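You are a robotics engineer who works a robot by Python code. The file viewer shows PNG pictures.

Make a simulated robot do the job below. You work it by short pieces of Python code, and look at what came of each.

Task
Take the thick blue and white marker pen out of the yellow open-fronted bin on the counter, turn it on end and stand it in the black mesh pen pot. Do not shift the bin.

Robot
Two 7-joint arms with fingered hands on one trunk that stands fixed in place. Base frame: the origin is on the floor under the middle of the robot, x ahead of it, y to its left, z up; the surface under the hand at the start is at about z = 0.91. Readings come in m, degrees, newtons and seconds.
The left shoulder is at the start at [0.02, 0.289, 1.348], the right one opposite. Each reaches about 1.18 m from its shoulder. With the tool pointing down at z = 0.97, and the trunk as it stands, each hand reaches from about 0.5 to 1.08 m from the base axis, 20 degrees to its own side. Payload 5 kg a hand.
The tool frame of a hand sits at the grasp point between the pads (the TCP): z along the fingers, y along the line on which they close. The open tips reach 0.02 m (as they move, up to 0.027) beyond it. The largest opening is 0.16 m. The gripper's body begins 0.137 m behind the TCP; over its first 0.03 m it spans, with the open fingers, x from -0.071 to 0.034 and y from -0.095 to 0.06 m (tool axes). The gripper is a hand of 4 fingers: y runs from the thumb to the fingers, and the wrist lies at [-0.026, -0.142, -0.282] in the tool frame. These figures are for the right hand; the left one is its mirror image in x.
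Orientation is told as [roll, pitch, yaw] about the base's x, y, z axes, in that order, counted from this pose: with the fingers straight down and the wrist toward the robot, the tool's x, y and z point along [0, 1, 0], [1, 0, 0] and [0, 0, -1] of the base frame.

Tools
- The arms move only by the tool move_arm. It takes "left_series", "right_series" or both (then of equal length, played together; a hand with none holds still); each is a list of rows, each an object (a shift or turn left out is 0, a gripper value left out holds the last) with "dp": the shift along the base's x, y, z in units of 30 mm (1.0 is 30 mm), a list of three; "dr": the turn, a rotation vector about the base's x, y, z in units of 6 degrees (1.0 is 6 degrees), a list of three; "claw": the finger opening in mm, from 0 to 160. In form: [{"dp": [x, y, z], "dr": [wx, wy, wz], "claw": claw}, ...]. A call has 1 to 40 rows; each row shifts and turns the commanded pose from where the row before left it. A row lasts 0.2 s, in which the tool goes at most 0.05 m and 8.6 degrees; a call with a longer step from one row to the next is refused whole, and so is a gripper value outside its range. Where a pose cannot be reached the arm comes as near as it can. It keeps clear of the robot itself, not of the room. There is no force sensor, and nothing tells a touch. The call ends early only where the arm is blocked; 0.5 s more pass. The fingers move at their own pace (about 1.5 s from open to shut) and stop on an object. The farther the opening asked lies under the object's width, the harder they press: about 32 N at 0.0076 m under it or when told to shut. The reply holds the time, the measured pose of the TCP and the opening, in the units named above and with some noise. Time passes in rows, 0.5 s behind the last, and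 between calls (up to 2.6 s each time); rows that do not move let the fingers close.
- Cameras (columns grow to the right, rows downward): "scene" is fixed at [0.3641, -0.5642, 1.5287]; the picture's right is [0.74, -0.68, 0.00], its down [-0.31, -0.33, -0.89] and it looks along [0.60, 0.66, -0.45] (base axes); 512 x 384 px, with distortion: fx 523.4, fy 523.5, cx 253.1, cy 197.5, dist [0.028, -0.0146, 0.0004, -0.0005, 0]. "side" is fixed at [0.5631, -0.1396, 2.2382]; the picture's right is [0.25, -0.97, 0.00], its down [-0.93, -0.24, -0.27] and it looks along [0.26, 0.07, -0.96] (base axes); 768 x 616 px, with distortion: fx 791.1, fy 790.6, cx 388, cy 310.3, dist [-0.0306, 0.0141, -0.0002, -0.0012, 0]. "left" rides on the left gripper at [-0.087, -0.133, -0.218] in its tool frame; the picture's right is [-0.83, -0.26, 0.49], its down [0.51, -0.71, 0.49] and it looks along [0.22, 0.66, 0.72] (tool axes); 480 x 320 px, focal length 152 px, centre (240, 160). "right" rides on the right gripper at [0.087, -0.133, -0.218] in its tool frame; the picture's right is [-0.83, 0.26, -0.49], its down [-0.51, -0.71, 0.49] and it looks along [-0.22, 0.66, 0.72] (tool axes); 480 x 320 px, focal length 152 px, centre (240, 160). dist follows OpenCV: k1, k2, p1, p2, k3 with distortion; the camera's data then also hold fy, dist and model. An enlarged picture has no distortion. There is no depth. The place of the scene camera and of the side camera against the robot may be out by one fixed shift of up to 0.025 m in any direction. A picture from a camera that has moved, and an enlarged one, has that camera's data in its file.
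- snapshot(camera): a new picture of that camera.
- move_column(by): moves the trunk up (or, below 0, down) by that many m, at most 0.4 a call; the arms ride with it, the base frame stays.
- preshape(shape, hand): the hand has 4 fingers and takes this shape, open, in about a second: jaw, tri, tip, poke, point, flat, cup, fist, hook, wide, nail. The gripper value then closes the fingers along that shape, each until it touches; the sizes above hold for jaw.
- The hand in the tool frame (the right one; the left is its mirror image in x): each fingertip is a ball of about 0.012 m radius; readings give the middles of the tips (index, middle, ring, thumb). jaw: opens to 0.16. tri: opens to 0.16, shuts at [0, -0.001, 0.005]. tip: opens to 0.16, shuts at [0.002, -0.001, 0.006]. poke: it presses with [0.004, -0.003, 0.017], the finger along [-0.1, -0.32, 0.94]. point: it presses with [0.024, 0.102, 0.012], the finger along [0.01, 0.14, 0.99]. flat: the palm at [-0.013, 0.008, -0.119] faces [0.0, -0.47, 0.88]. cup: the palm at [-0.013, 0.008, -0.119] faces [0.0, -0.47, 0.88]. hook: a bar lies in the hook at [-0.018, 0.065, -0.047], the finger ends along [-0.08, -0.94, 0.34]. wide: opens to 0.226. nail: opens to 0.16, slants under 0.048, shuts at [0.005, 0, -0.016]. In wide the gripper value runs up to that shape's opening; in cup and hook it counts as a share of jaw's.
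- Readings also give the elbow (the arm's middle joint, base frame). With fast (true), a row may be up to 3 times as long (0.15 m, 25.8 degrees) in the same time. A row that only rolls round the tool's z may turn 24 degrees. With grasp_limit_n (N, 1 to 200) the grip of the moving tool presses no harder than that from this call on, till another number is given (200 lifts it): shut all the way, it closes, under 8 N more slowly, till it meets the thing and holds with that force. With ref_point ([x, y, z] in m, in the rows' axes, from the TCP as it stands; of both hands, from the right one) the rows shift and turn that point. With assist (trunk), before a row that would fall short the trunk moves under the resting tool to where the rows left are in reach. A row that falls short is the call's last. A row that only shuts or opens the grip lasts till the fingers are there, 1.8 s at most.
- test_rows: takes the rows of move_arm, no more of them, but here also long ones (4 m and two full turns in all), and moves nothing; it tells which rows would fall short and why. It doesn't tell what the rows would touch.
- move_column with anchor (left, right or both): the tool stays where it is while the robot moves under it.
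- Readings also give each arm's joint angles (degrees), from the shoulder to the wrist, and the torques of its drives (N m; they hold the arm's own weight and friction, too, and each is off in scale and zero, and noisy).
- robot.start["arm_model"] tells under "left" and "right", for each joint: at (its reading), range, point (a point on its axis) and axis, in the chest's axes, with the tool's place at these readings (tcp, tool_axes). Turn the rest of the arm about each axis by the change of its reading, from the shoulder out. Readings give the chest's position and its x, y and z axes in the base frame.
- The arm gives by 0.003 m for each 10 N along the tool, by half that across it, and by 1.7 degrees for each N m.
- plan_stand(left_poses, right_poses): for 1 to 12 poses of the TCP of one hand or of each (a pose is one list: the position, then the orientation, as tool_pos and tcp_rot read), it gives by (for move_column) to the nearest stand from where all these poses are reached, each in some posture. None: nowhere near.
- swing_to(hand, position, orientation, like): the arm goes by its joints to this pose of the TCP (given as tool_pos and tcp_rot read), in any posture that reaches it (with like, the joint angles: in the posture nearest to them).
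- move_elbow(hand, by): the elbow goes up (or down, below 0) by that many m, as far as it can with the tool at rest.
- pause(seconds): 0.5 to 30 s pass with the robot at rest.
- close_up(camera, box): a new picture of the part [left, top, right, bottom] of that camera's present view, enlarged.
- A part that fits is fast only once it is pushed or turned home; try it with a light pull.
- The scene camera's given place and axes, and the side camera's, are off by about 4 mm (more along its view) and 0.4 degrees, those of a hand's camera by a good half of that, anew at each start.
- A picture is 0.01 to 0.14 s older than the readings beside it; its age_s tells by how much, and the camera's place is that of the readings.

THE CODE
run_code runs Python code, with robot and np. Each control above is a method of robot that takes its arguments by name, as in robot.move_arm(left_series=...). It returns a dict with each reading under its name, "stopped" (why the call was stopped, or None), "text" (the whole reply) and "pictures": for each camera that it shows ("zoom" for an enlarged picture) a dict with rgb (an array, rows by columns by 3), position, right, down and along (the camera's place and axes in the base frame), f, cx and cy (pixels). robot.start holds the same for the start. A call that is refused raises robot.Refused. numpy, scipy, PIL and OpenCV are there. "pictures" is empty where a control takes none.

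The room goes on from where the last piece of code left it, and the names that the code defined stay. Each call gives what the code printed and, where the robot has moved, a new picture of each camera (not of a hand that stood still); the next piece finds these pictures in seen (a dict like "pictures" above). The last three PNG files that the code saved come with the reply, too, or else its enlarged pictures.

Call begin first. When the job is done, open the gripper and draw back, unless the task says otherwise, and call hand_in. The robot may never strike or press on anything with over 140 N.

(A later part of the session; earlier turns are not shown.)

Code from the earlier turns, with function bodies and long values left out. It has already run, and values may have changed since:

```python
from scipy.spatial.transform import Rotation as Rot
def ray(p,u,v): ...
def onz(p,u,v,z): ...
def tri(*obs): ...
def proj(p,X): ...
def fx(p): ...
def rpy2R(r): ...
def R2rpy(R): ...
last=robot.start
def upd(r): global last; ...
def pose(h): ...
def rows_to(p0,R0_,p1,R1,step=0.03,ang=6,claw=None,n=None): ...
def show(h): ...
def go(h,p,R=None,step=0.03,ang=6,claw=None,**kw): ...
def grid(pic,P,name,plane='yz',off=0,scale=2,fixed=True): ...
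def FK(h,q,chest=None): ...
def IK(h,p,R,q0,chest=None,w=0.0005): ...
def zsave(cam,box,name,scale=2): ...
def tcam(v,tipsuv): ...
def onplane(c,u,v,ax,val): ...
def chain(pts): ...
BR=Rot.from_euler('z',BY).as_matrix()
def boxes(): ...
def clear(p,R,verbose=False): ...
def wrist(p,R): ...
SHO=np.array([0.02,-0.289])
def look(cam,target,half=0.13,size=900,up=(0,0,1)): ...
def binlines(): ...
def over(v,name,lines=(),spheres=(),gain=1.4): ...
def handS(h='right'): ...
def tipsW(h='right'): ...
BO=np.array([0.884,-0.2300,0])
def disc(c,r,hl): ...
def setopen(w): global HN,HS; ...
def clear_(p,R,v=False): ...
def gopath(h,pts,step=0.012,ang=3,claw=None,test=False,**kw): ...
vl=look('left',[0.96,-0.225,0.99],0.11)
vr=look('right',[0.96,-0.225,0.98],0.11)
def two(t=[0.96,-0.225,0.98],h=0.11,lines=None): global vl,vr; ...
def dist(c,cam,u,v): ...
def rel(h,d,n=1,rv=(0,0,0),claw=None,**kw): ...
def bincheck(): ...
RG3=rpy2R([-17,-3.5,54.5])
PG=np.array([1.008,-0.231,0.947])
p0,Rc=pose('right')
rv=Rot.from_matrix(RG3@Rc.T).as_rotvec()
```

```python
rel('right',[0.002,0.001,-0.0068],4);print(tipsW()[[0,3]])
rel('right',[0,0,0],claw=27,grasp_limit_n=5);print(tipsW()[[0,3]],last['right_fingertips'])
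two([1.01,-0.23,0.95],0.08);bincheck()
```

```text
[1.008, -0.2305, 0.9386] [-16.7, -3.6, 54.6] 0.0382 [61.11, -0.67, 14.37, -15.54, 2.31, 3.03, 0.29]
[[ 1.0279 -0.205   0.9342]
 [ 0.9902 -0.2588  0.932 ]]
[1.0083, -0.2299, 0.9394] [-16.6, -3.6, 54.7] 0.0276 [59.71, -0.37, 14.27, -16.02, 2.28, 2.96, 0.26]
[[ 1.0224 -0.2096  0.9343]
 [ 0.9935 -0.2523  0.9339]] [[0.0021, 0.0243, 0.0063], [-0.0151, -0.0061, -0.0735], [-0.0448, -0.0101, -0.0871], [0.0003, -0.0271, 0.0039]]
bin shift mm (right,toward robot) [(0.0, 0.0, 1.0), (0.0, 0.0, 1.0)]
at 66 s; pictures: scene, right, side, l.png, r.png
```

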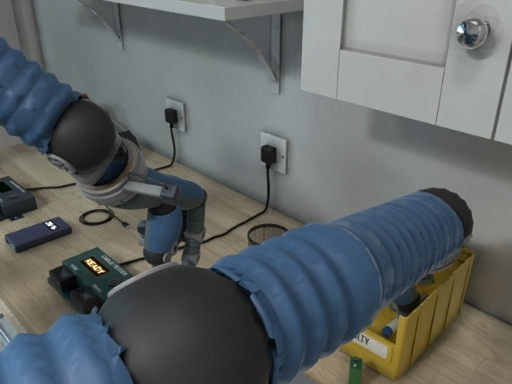

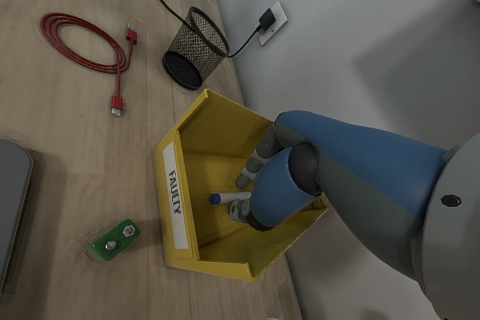

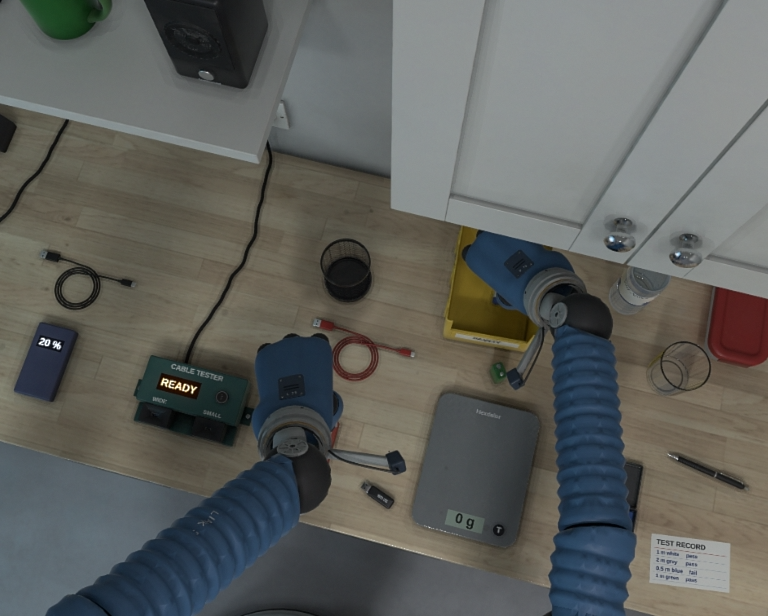

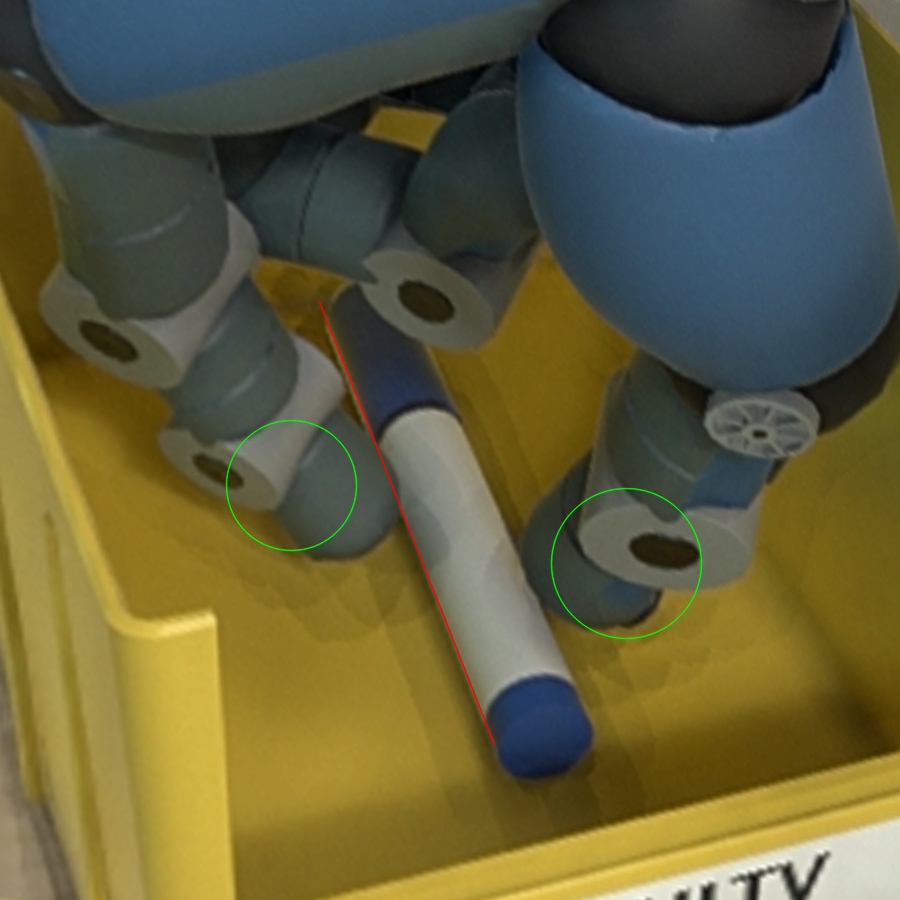

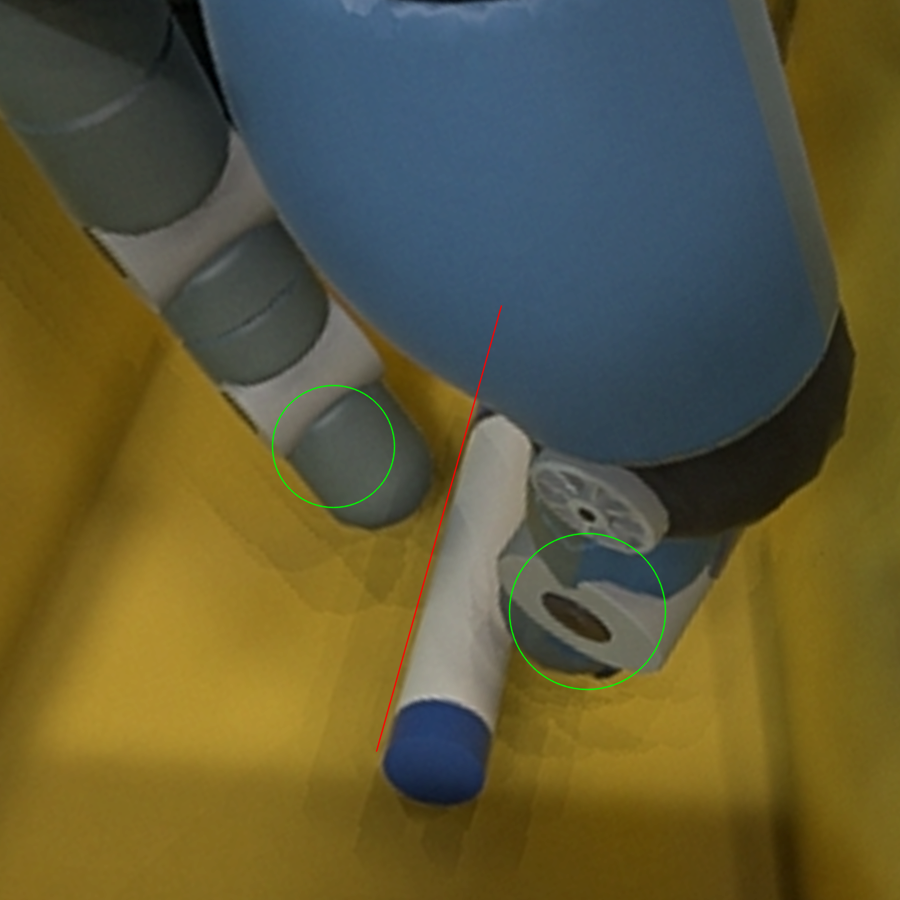

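```python
t0=np.array(last['right_joint torques'])
for i in range(7):
    rel('right',[0,0,-0.0012]);print(tipsW()[[0,3]].ravel())
    t=np.array(last['right_joint torques'])
    if t[5]<2.72 or t[0]<57.5: print('touch');break
two([1.01,-0.23,0.95],0.08);bincheck()
```

```text
[1.0083, -0.2299, 0.9392] [-16.6, -3.6, 54.7] 0.0263 [59.29, 0.3, 14.78, -15.89, 2.23, 3.11, 0.19]
[ 1.0233 -0.2087  0.9343  0.993  -0.2526  0.9322]
[1.0083, -0.2305, 0.9377] [-16.9, -3.5, 54.8] 0.0262 [58.66, -0.22, 14.11, -14.49, 2.36, 2.78, 0.42]
[ 1.0232 -0.2093  0.9328  0.9931 -0.2532  0.9308]
[1.0083, -0.2306, 0.9376] [-16.8, -3.3, 54.8] 0.0262 [57.26, 0.2, 14.03, -15.59, 2.2, 2.68, 0.17]
[ 1.0232 -0.2094  0.9326  0.9943 -0.2526  0.9316]
touch
bin shift mm (right,toward robot) [(0.0, 0.0, 1.0), (0.0, 0.0, 0.99)]
at 67 s; pictures: scene, side, l.png, r.png
```

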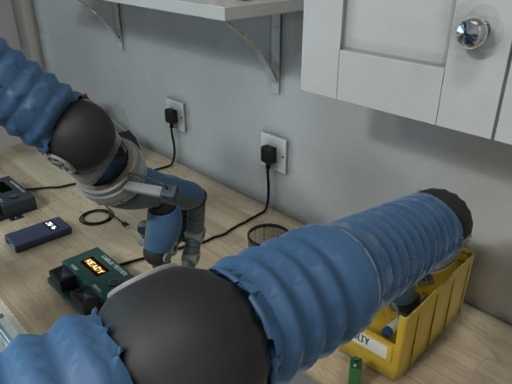

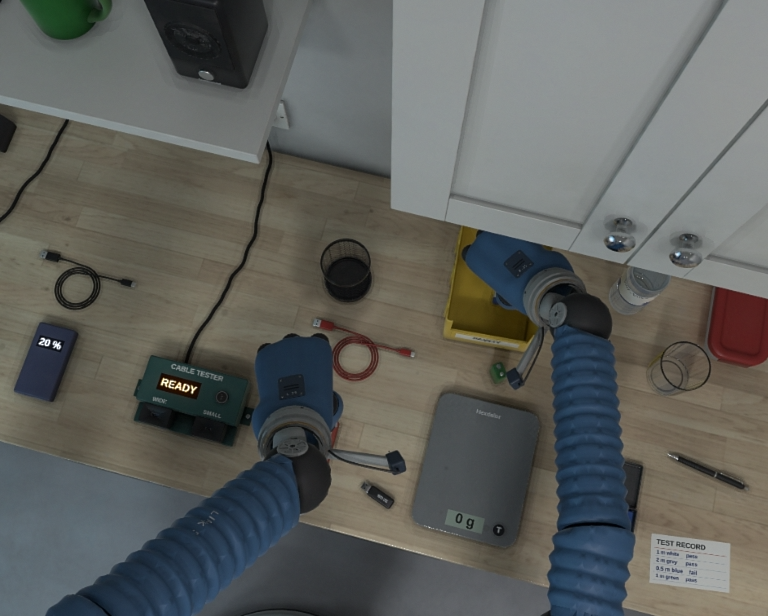

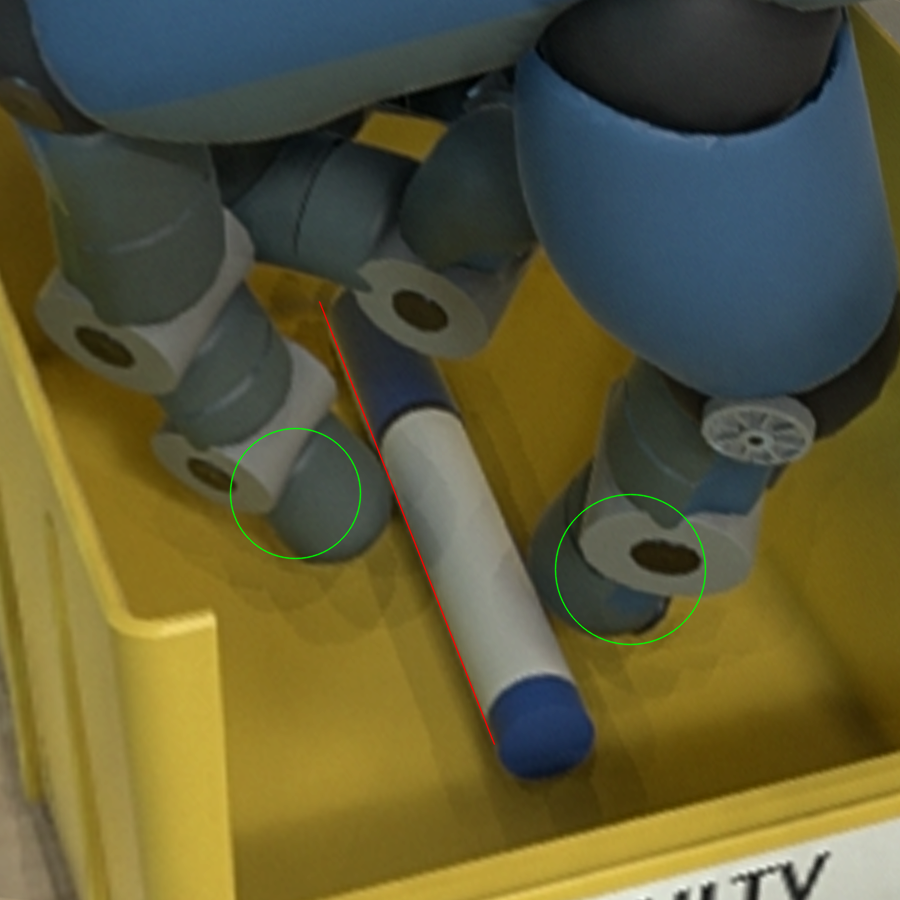

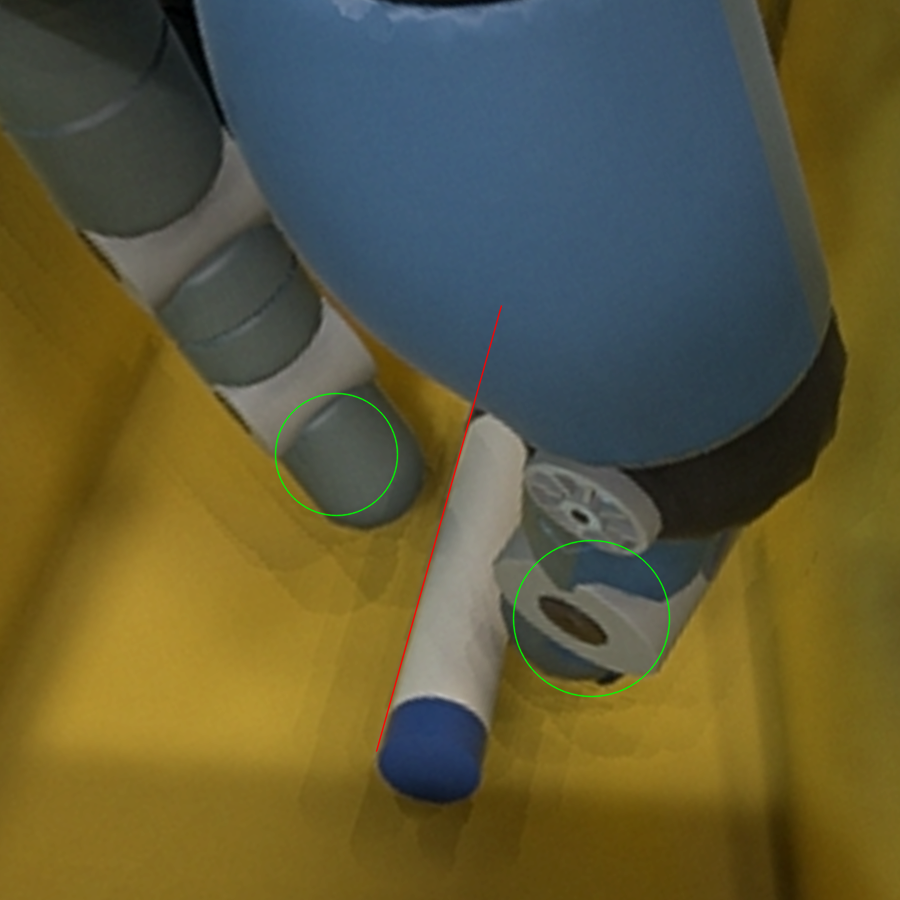

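```python
rel('right',[0,0,0.0015])
rel('right',[0,0,0],claw=0,grasp_limit_n=5);print(tipsW()[[0,3]],last['right_fingertips'])
upd(robot.pause(seconds=1));print(last['right_grip_width'],tipsW()[[0,3]],last['right_fingertips'])
setopen(0.018)
two([1.01,-0.23,0.95],0.08);over(bincheck(),'s.png')
```

```text
[1.0085, -0.2308, 0.9377] [-16.7, -3.4, 54.6] 0.0262 [57.94, -0.61, 14.34, -15.18, 2.29, 2.93, 0.28]
[1.0104, -0.2313, 0.9379] [-16.7, -3.6, 54.7] 0.0139 [59.65, -0.13, 14.04, -15.12, 2.27, 2.88, 0.29]
[[ 1.0208 -0.2154  0.9325]
 [ 0.9999 -0.2474  0.9332]] [[0.0025, 0.0186, 0.0061], [-0.0149, -0.006, -0.082], [-0.0443, -0.0111, -0.0948], [0.0003, -0.0194, 0.0036]]
0.0133 [[ 1.0198 -0.2151  0.9328]
 [ 0.9999 -0.2456  0.9335]] [[0.0025, 0.0186, 0.0061], [-0.0142, -0.004, -0.0889], [-0.0453, -0.0083, -0.1006], [0.0002, -0.0177, 0.0037]]
bin shift mm (right,toward robot) [(0.0, 0.0, 1.0), (0.0, 0.0, 1.0)]
at 70 s; pictures: scene, right, side, l.png, r.png, s.png
```

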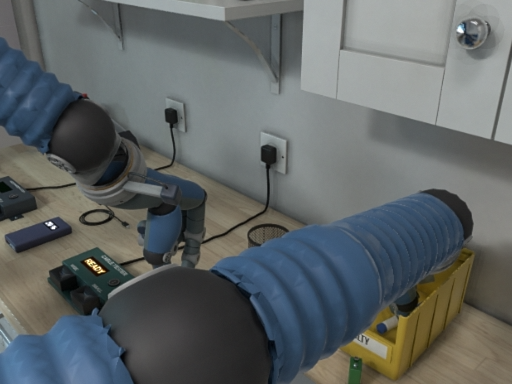

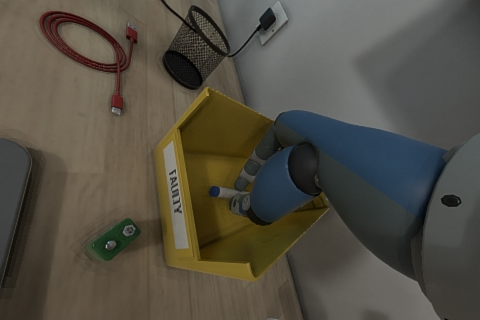

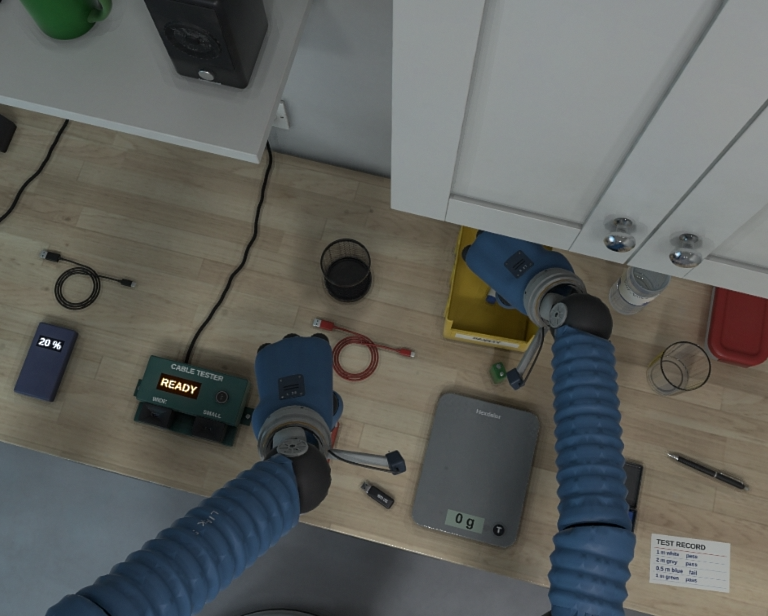

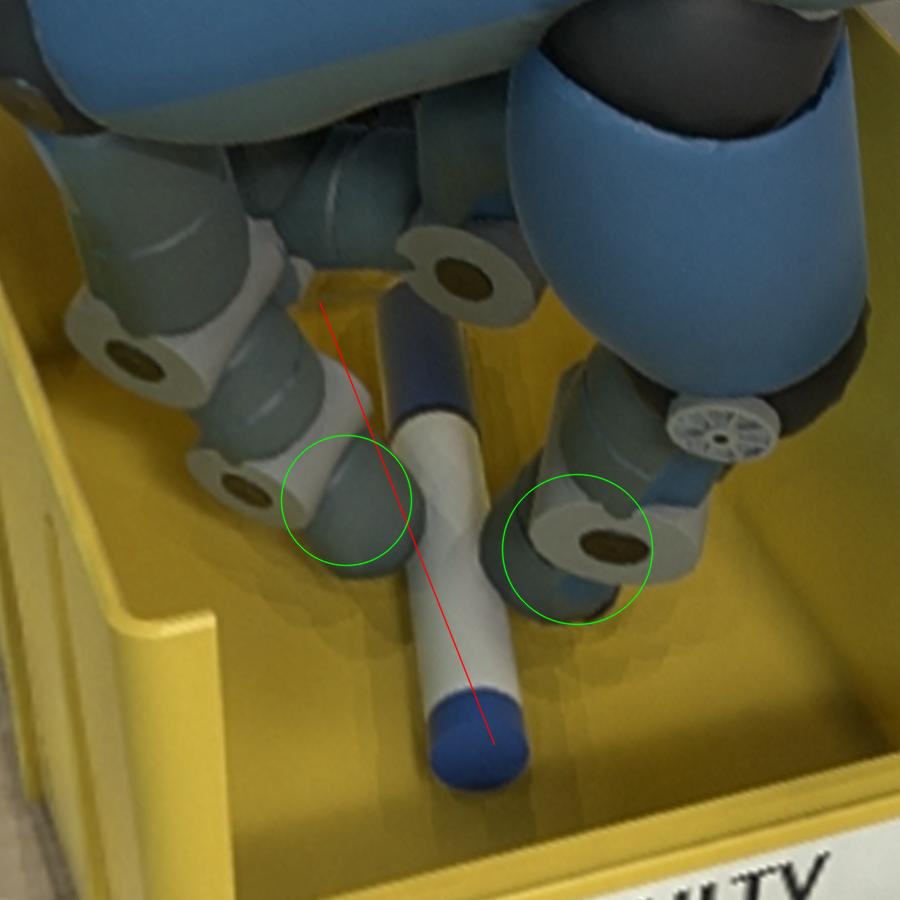

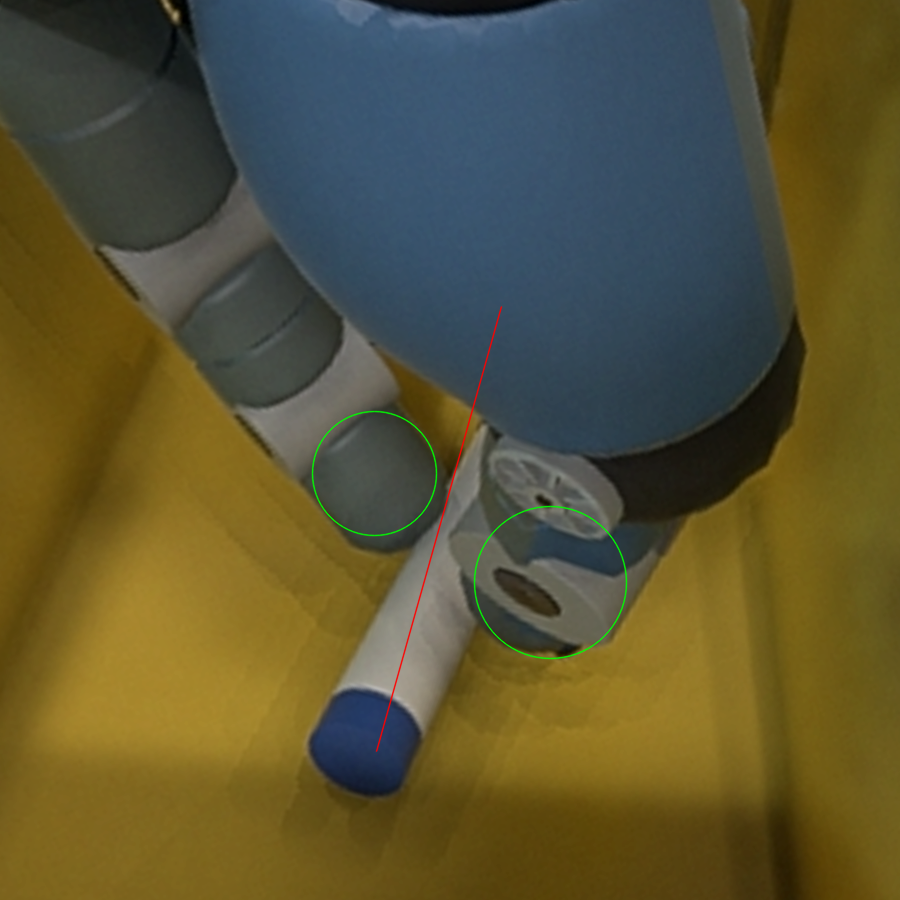

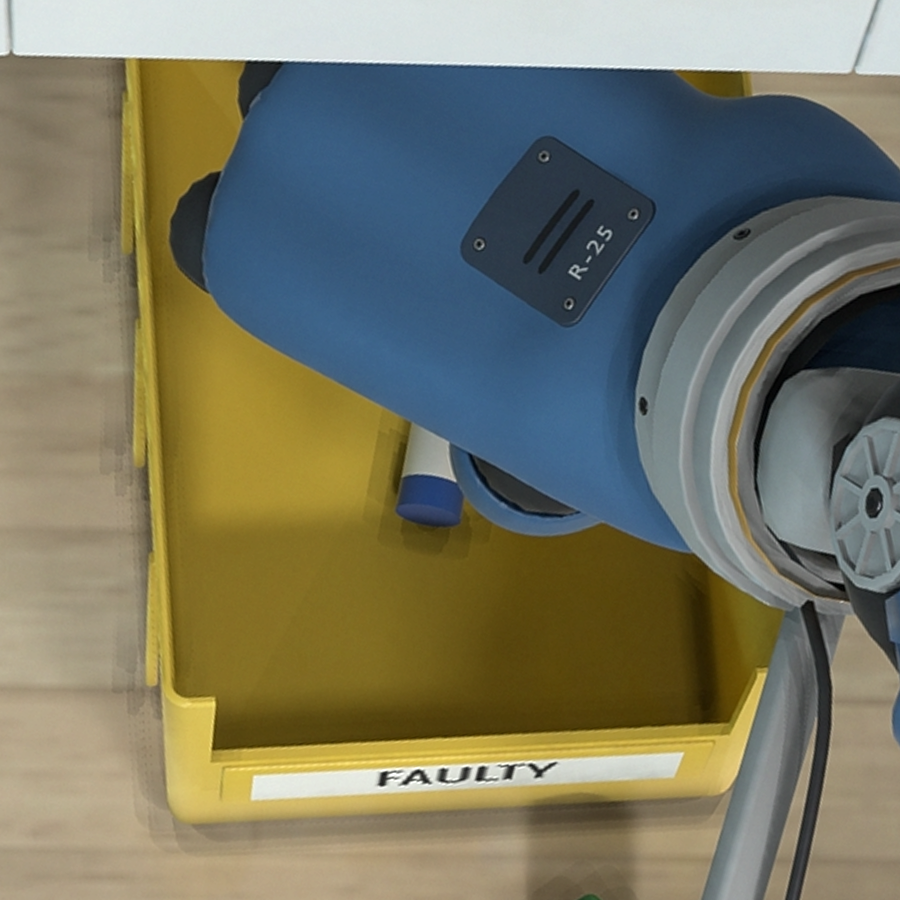

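```python
print('rear',tri((vl,478,757),(vr,358,757)))
rel('right',[0,0,0.010],5);print(tipsW()[[0,3]],last['right_fingertips'])
two([1.01,-0.23,0.95],0.08);bincheck()
```

```text
rear (array([ 0.9636, -0.2222,  0.9198]), [0.0001, 0.0001])
[1.0091, -0.2307, 0.9481] [-16.6, -3.6, 54.7] 0.0 [60.25, -0.73, 14.63, -15.71, 2.39, 2.99, 0.34]
[[ 1.0143 -0.2206  0.9405]
 [ 1.003  -0.2426  0.9427]] [[0.0039, 0.0108, 0.0075], [-0.0155, -0.0054, -0.0744], [-0.0439, -0.0099, -0.0861], [-0.0005, -0.0136, 0.0049]]
bin shift mm (right,toward robot) [(0.0, 0.0, 1.0), (0.0, 0.0, 1.0)]
at 72 s; pictures: scene, right, side, l.png, r.png
```

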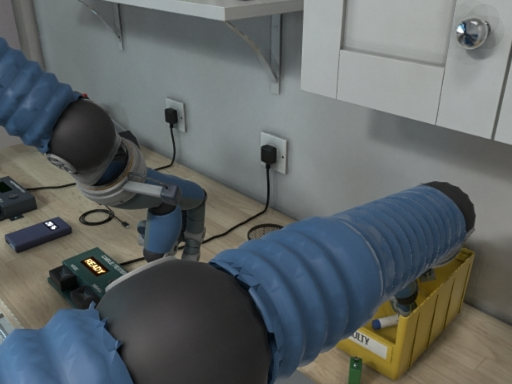

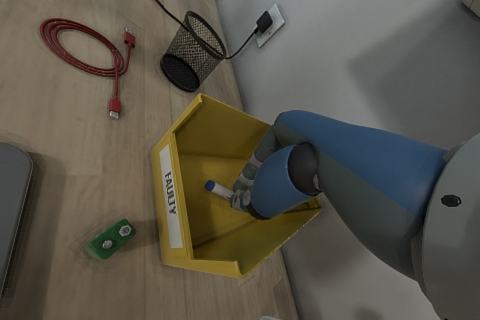

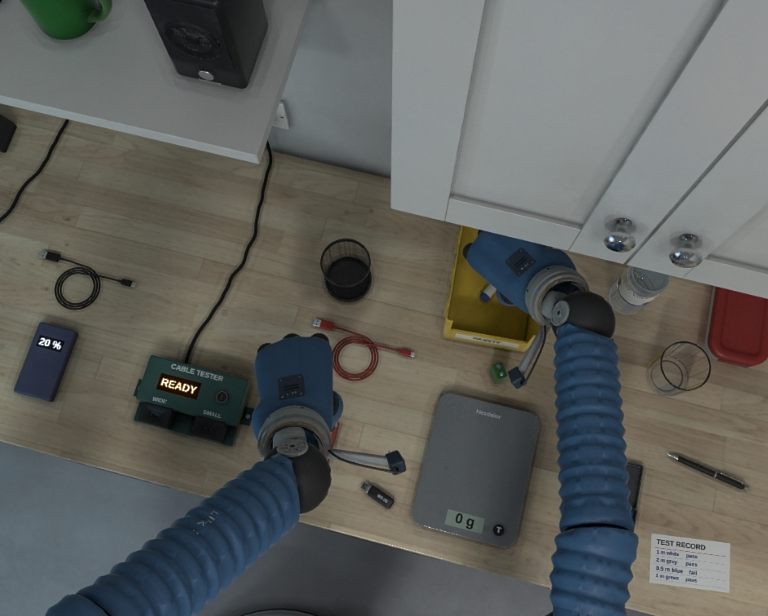

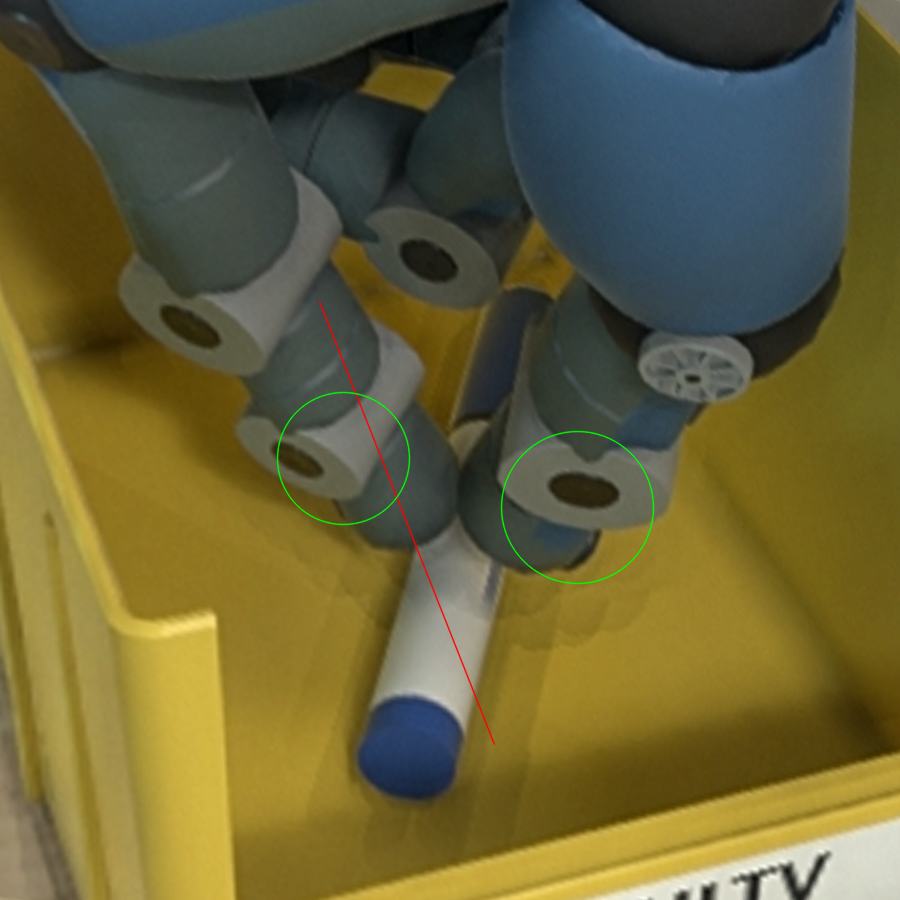

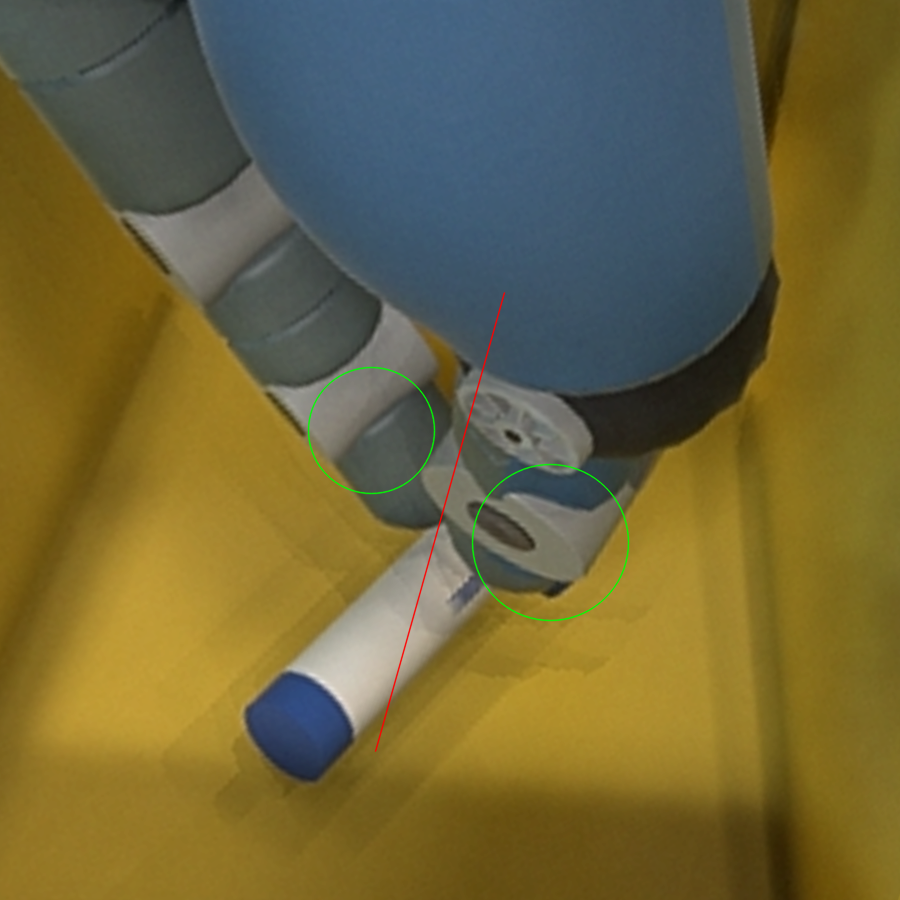

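```python
rel('right',[0,0,0.005],2)
rel('right',[0,0,0],claw=32);setopen(0.032);print(tipsW()[[0,3]],last['right_fingertips'])
two([1.02,-0.235,0.95],0.08,lines=[]);over(bincheck(),'s.png')
```

```text
[1.0099, -0.2303, 0.9524] [-16.6, -3.6, 54.7] 0.0 [60.31, -0.41, 13.83, -16.05, 2.28, 2.98, 0.35]
[1.0098, -0.2303, 0.9522] [-16.7, -3.6, 54.7] 0.0301 [61.07, -0.12, 14.49, -15.87, 2.25, 3.08, 0.33]
[[ 1.0265 -0.2075  0.9465]
 [ 0.9939 -0.2543  0.9472]] [[0.0017, 0.0279, 0.0073], [-0.0149, -0.0063, -0.0729], [-0.0452, -0.0113, -0.0867], [0.0001, -0.029, 0.0033]]
bin shift mm (right,toward robot) [(0.0, 0.0, 1.0), (0.0, 0.0, 0.99)]
at 74 s; pictures: scene, right, side, l.png, r.png, s.png
```

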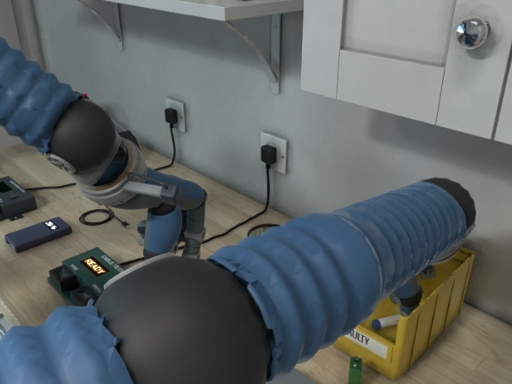

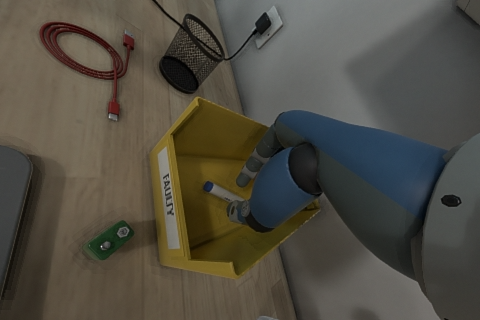

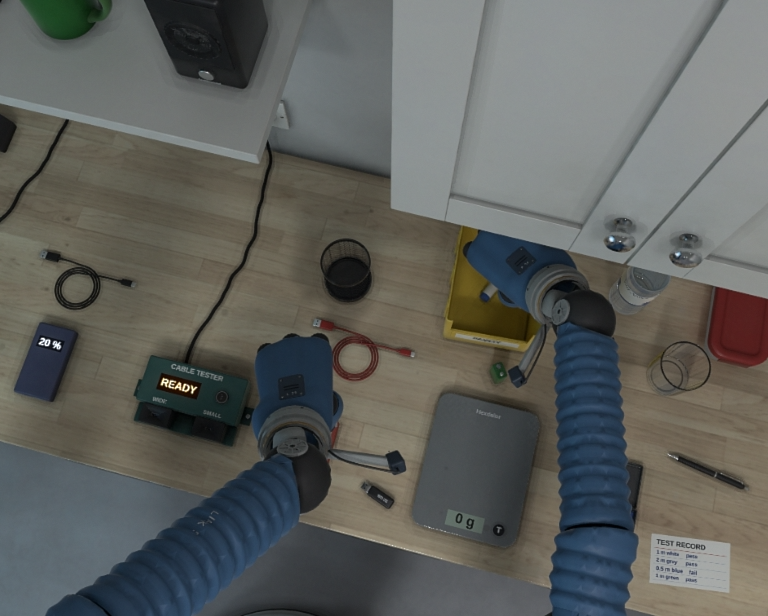

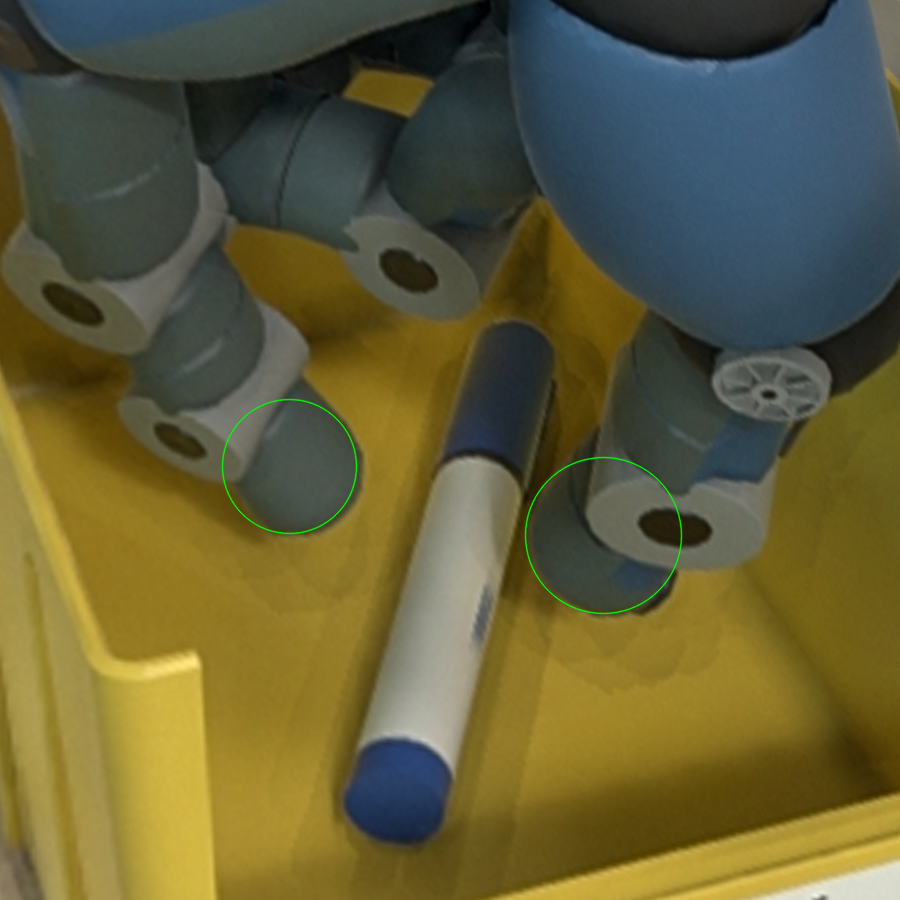

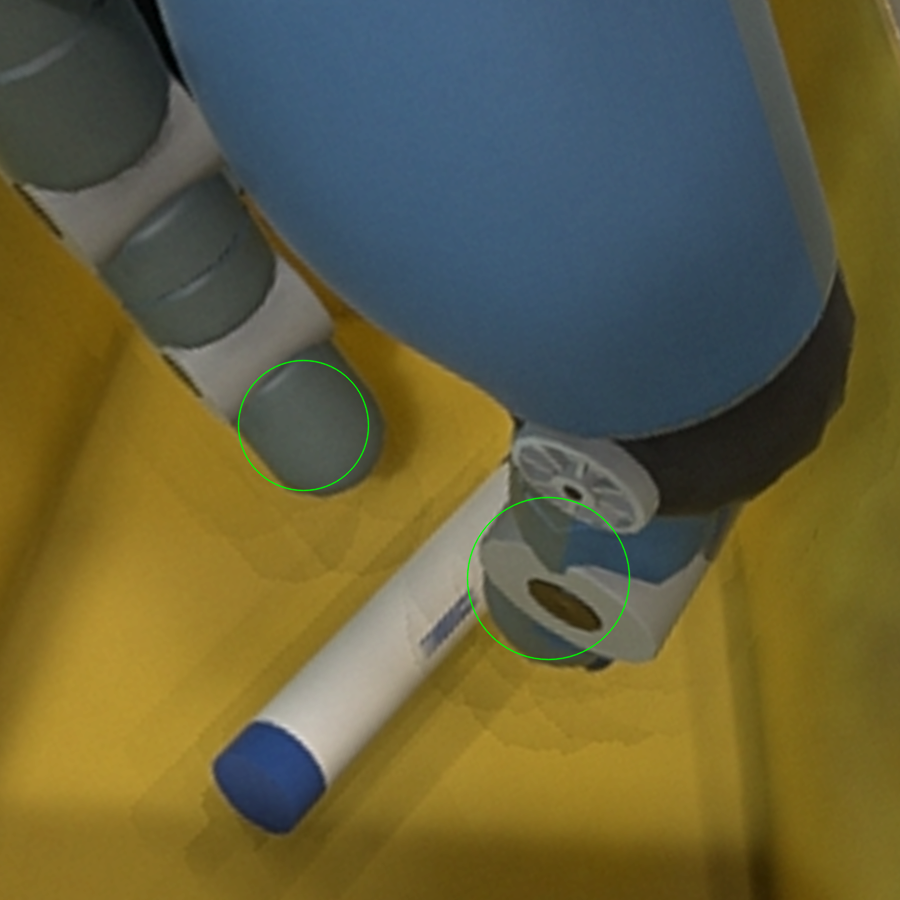

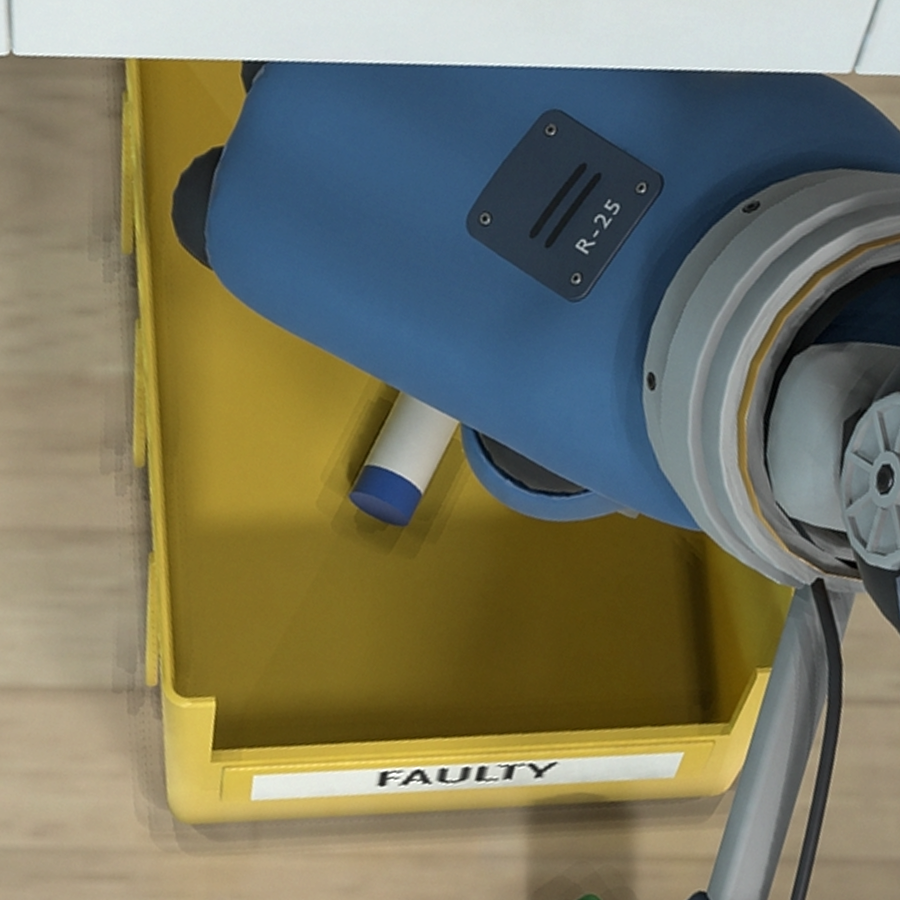

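```python
print('rear',tri((vl,395,808),(vr,253,795)),onz(vl,395,808,0.921))
print('mid',onz(vl,480,480,0.921),'tip',onz(vl,518,338,0.921),'vr',onz(vr,294,753,0.921),onz(vr,470,555,0.921))
A=onz(vl,395,808,0.921);B=onz(vl,518,338,0.921);d=(B-A)/np.linalg.norm(B-A);print(np.degrees(np.arctan2(d[1],d[0])),np.linalg.norm(B-A),(B-BO)@BR)
setopen(0.028)
for s in [0.04,0.05,0.06,0.07]:
  P=A+d*s
  for ps in [58,55,52]:
   for pt in [-3,-1.5,0]:
    res=[]
    for al in np.arange(0,35,.5):
        p=np.array([P[0]-0.001,P[1],0.936]);R=rpy2R([-al,pt,ps]);wv=wrist(p,R)
        dd=np.linalg.norm(wv[:2]-SHO)
        if dd<0.857: res.append((min(clear(p+[0,0,h],R) for h in (0,0.03)),float(al),round(float(dd),3)))
    b=max(res);o=clear(p,rpy2R([-b[1],pt,ps]),True)
    print(s,P[:2],ps,pt,b,{k:v for k,v in o.items() if v[0]<0.02})
```

```text
rear (array([ 0.964 , -0.2101,  0.9201]), [0.0006, 0.0006]) [ 0.9638 -0.2098  0.921 ]
mid [ 1.0468 -0.2485  0.921 ] tip [ 1.0913 -0.2695  0.921 ] vr [ 0.9721 -0.2154  0.921 ] [ 1.0241 -0.2383  0.921 ]
-25.096421195558314 0.14074969055735367 [ 0.2038 -0.0546  0.921 ]
0.04 [ 1.     -0.2268] 58 -3 (0.0037, 15.0, 0.857) {'L': (0.0037, 'index'), 'R': (0.009, 'thumb')}
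0.04 [ 1.     -0.2268] 58 -1.5 (0.0006, 16.0, 0.856) {'L': (0.0006, 'index'), 'R': (0.0113, 'thumb')}
0.04 [ 1.     -0.2268] 58 0 (-0.0025, 17.0, 0.855) {'L': (-0.0025, 'index'), 'R': (0.0135, 'thumb')}
0.04 [ 1.     -0.2268] 55 -3 (0.0045, 14.0, 0.855) {'L': (0.0045, 'index'), 'R': (0.011, 'thumb')}
0.04 [ 1.     -0.2268] 55 -1.5 (0.0018, 14.5, 0.857) {'L': (0.0018, 'index'), 'R': (0.0128, 'thumb')}
0.04 [ 1.     -0.2268] 55 0 (-0.0013, 15.5, 0.857) {'L': (-0.0013, 'index'), 'R': (0.0151, 'thumb')}
0.04 [ 1.     -0.2268] 52 -3 (0.0061, 12.5, 0.855) {'L': (0.0061, 'index'), 'R': (0.0125, 'thumb')}
0.04 [ 1.     -0.2268] 52 -1.5 (0.0029, 13.5, 0.856) {'L': (0.0029, 'index'), 'R': (0.0148, 'thumb')}
0.04 [ 1.     -0.2268] 52 0 (-0.0002, 14.5, 0.856) {'L': (-0.0002, 'index'), 'R': (0.0171, 'thumb')}
0.05 [ 1.0091 -0.231 ] 58 -3 (0.006, 17.5, 0.855) {'L': (0.006, 'index'), 'R': (0.006, 'thumb')}
0.05 [ 1.0091 -0.231 ] 58 -1.5 (0.0034, 18.0, 0.857) {'L': (0.0034, 'index'), 'R': (0.0079, 'thumb')}
0.05 [ 1.0091 -0.231 ] 58 0 (0.0003, 19.0, 0.856) {'L': (0.0003, 'index'), 'R': (0.0102, 'thumb')}
0.05 [ 1.0091 -0.231 ] 55 -3 (0.0071, 16.0, 0.856) {'L': (0.0071, 'index'), 'R': (0.0077, 'thumb')}
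0.05 [ 1.0091 -0.231 ] 55 -1.5 (0.004, 17.0, 0.856) {'L': (0.004, 'index'), 'R': (0.01, 'thumb')}
0.05 [ 1.0091 -0.231 ] 55 0 (0.001, 18.0, 0.856) {'L': (0.001, 'index'), 'R': (0.0123, 'thumb')}
0.05 [ 1.0091 -0.231 ] 52 -3 (0.0086, 14.5, 0.857) {'L': (0.0086, 'index'), 'R': (0.0094, 'thumb')}
0.05 [ 1.0091 -0.231 ] 52 -1.5 (0.0049, 16.0, 0.855) {'L': (0.0049, 'index'), 'R': (0.0121, 'thumb')}
0.05 [ 1.0091 -0.231 ] 52 0 (0.0018, 17.0, 0.855) {'L': (0.0018, 'index'), 'R': (0.0143, 'thumb')}
0.06 [ 1.0181 -0.2352] 58 -3 (0.0045, 22.0, 0.846) {'L': (0.0046, 'index'), 'R': (0.0045, 'thumb')}
0.06 [ 1.0181 -0.2352] 58 -1.5 (0.0044, 20.5, 0.856) {'L': (0.0044, 'index'), 'R': (0.0049, 'thumb')}
0.06 [ 1.0181 -0.2352] 58 0 (0.0003, 21.5, 0.855) {'L': (0.0003, 'index'), 'R': (0.0071, 'thumb')}
0.06 [ 1.0181 -0.2352] 55 -3 (0.0061, 20.0, 0.849) {'L': (0.0068, 'index'), 'R': (0.0061, 'thumb')}
0.06 [ 1.0181 -0.2352] 55 -1.5 (0.0051, 19.5, 0.855) {'L': (0.0051, 'index'), 'R': (0.0071, 'thumb')}
0.06 [ 1.0181 -0.2352] 55 0 (0.0018, 20.0, 0.857) {'L': (0.0018, 'index'), 'R': (0.009, 'thumb')}
0.06 [ 1.0181 -0.2352] 52 -3 (0.008, 18.5, 0.85) {'L': (0.0085, 'index'), 'R': (0.008, 'thumb')}
0.06 [ 1.0181 -0.2352] 52 -1.5 (0.0069, 18.0, 0.856) {'L': (0.0069, 'index'), 'R': (0.0089, 'thumb')}
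0.06 [ 1.0181 -0.2352] 52 0 (0.0028, 19.0, 0.857) {'L': (0.0028, 'index'), 'R': (0.0112, 'thumb')}
0.07 [ 1.0272 -0.2395] 58 -3 (0.0026, 26.0, 0.839) {'L': (0.0031, 'index'), 'R': (0.0026, 'thumb')}
0.07 [ 1.0272 -0.2395] 58 -1.5 (0.0028, 24.5, 0.849) {'L': (0.0028, 'index'), 'R': (0.0029, 'thumb')}
0.07 [ 1.0272 -0.2395] 58 0 (0.0017, 23.5, 0.856) {'L': (0.0017, 'index'), 'R': (0.0037, 'thumb')}
0.07 [ 1.0272 -0.2395] 55 -3 (0.0044, 24.0, 0.843) {'L': (0.0046, 'index'), 'R': (0.0044, 'thumb')}
0.07 [ 1.0272 -0.2395] 55 -1.5 (0.0045, 22.5, 0.852) {'L': (0.0045, 'index'), 'R': (0.0046, 'thumb')}
0.07 [ 1.0272 -0.2395] 55 0 (0.0021, 22.5, 0.856) {'L': (0.0021, 'index'), 'R': (0.006, 'thumb')}
0.07 [ 1.0272 -0.2395] 52 -3 (0.0061, 22.0, 0.846) {'L': (0.0068, 'index'), 'R': (0.0061, 'thumb')}
0.07 [ 1.0272 -0.2395] 52 -1.5 (0.0061, 21.0, 0.854) {'L': (0.0061, 'index'), 'R': (0.0066, 'thumb')}
0.07 [ 1.0272 -0.2395] 52 0 (0.0028, 21.5, 0.856) {'L': (0.0028, 'index'), 'R': (0.0076, 'tIP')}
at 74 s; pictures: none, as the robot has not moved
```

```python
MK=[A,B]
RG4=rpy2R([-19,-2.4,57]);PG=np.array([1.0135,-0.2330,0.950])
setopen(0.030)
print(clear(PG,RG4,True),clear(PG-[0,0,0.014],RG4,True))
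gopath('right',[(PG,RG4)],step=0.002,ang=0.6,test=True)
gopath('right',[(PG,RG4)],step=0.002,ang=0.6)
print(clear(*pose('right'),True));print(tipsW()[[0,3]])
p,R=pose('right')
rel('right',[PG[0]-p[0],PG[1]-p[1],0.940-p[2]],5);print(tipsW()[[0,3]].ravel())
for i in range(7):
    rel('right',[0,0,-0.0012]);print(tipsW()[[0,3]].ravel())
    t=np.array(last['right_joint torques'])
    if t[5]<2.70 or t[0]<57.5: print('touch');break
print(clear(*pose('right'),True))
two([1.02,-0.235,0.95],0.08);over(bincheck(),'s.png')
```

```text
{'L': (0.0084, 'index'), 'R': (0.006, 'thumb'), 'lip': (0.054, 'thumb'), 'back': (0.0341, 'ring'), 'fL': (0.075, 'palm'), 'fR': (0.0421, 'thumb'), 'cab': (0.0396, 'palm')} {'L': (0.0057, 'index'), 'R': (0.006, 'thumb'), 'lip': (0.0482, 'thumb'), 'back': (0.0341, 'ring'), 'fL': (0.0688, 'palm'), 'fR': (0.04, 'thumb'), 'cab': (0.0518, 'palm')}
every row is in reach
right fingertips at the last pose, as now bent (base frame): [[1.029, -0.211, 0.944], [0.999, -0.236, 1.024], [1.016, -0.254, 1.047], [0.998, -0.259, 0.945]]
right t 75.9 pos [1.0122, -0.2346, 0.9503] rot [-19.0, -2.2, 56.8] w 0.0301 
 q [101.8, 13.7, 42.0, 34.9, -19.2, -38.5, -67.6] elbow [0.4544, -0.3708, 1.3009] 
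 tips [[0.0017, 0.0279, 0.0073], [-0.0149, -0.0063, -0.0729], [-0.0452, -0.0113, -0.0867], [0.0001, -0.029, 0.0033]] 
 tq [60.77, -0.73, 14.48, -15.98, 2.21, 3.14, 0.33] chest [0.0116, -0.0023, 1.2379]
{'L': (0.0095, 'index'), 'R': (0.0049, 'thumb'), 'lip': (0.053, 'thumb'), 'back': (0.0353, 'ring'), 'fL': (0.0747, 'palm'), 'fR': (0.0406, 'thumb'), 'cab': (0.0395, 'palm')}
[[ 1.0283 -0.2115  0.9439]
 [ 0.9972 -0.2593  0.946 ]]
[1.013, -0.234, 0.9395] [-18.8, -2.3, 56.9] 0.0301 [61.44, 1.04, 13.87, -16.5, 2.16, 3.09, 0.38]
[ 1.029  -0.2108  0.9332  0.9981 -0.2587  0.9352]
[1.014, -0.2323, 0.9391] [-18.8, -2.3, 56.9] 0.0301 [60.82, -0.55, 14.33, -16.04, 2.37, 3.16, 0.3]
[ 1.03   -0.2091  0.9328  0.9991 -0.257   0.9348]
[1.0139, -0.2319, 0.939] [-18.8, -2.3, 56.9] 0.0301 [60.64, 0.7, 13.73, -16.11, 2.24, 3.12, 0.26]
[ 1.0299 -0.2087  0.9327  0.999  -0.2566  0.9347]
[1.0139, -0.233, 0.9363] [-18.9, -2.2, 56.8] 0.0311 [59.97, 0.09, 13.49, -15.15, 2.16, 2.79, 0.35]
[ 1.03   -0.2098  0.9299  0.9989 -0.2577  0.932 ]
[1.0142, -0.2331, 0.9368] [-19.0, -2.1, 56.7] 0.0297 [57.08, 0.34, 12.49, -14.71, 1.99, 2.66, 0.31]
[ 1.0303 -0.21    0.9304  1.     -0.2584  0.9308]
touch
{'L': (0.0054, 'index'), 'R': (0.0064, 'thumb'), 'lip': (0.0494, 'thumb'), 'back': (0.033, 'ring'), 'fL': (0.0696, 'palm'), 'fR': (0.0412, 'thumb'), 'cab': (0.0498, 'palm')}
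bin shift mm (right,toward robot) [(0.0, 0.0, 1.0), (0.0, 0.0, 0.99)]
at 80 s; pictures: scene, right, side, l.png, r.png, s.png
```

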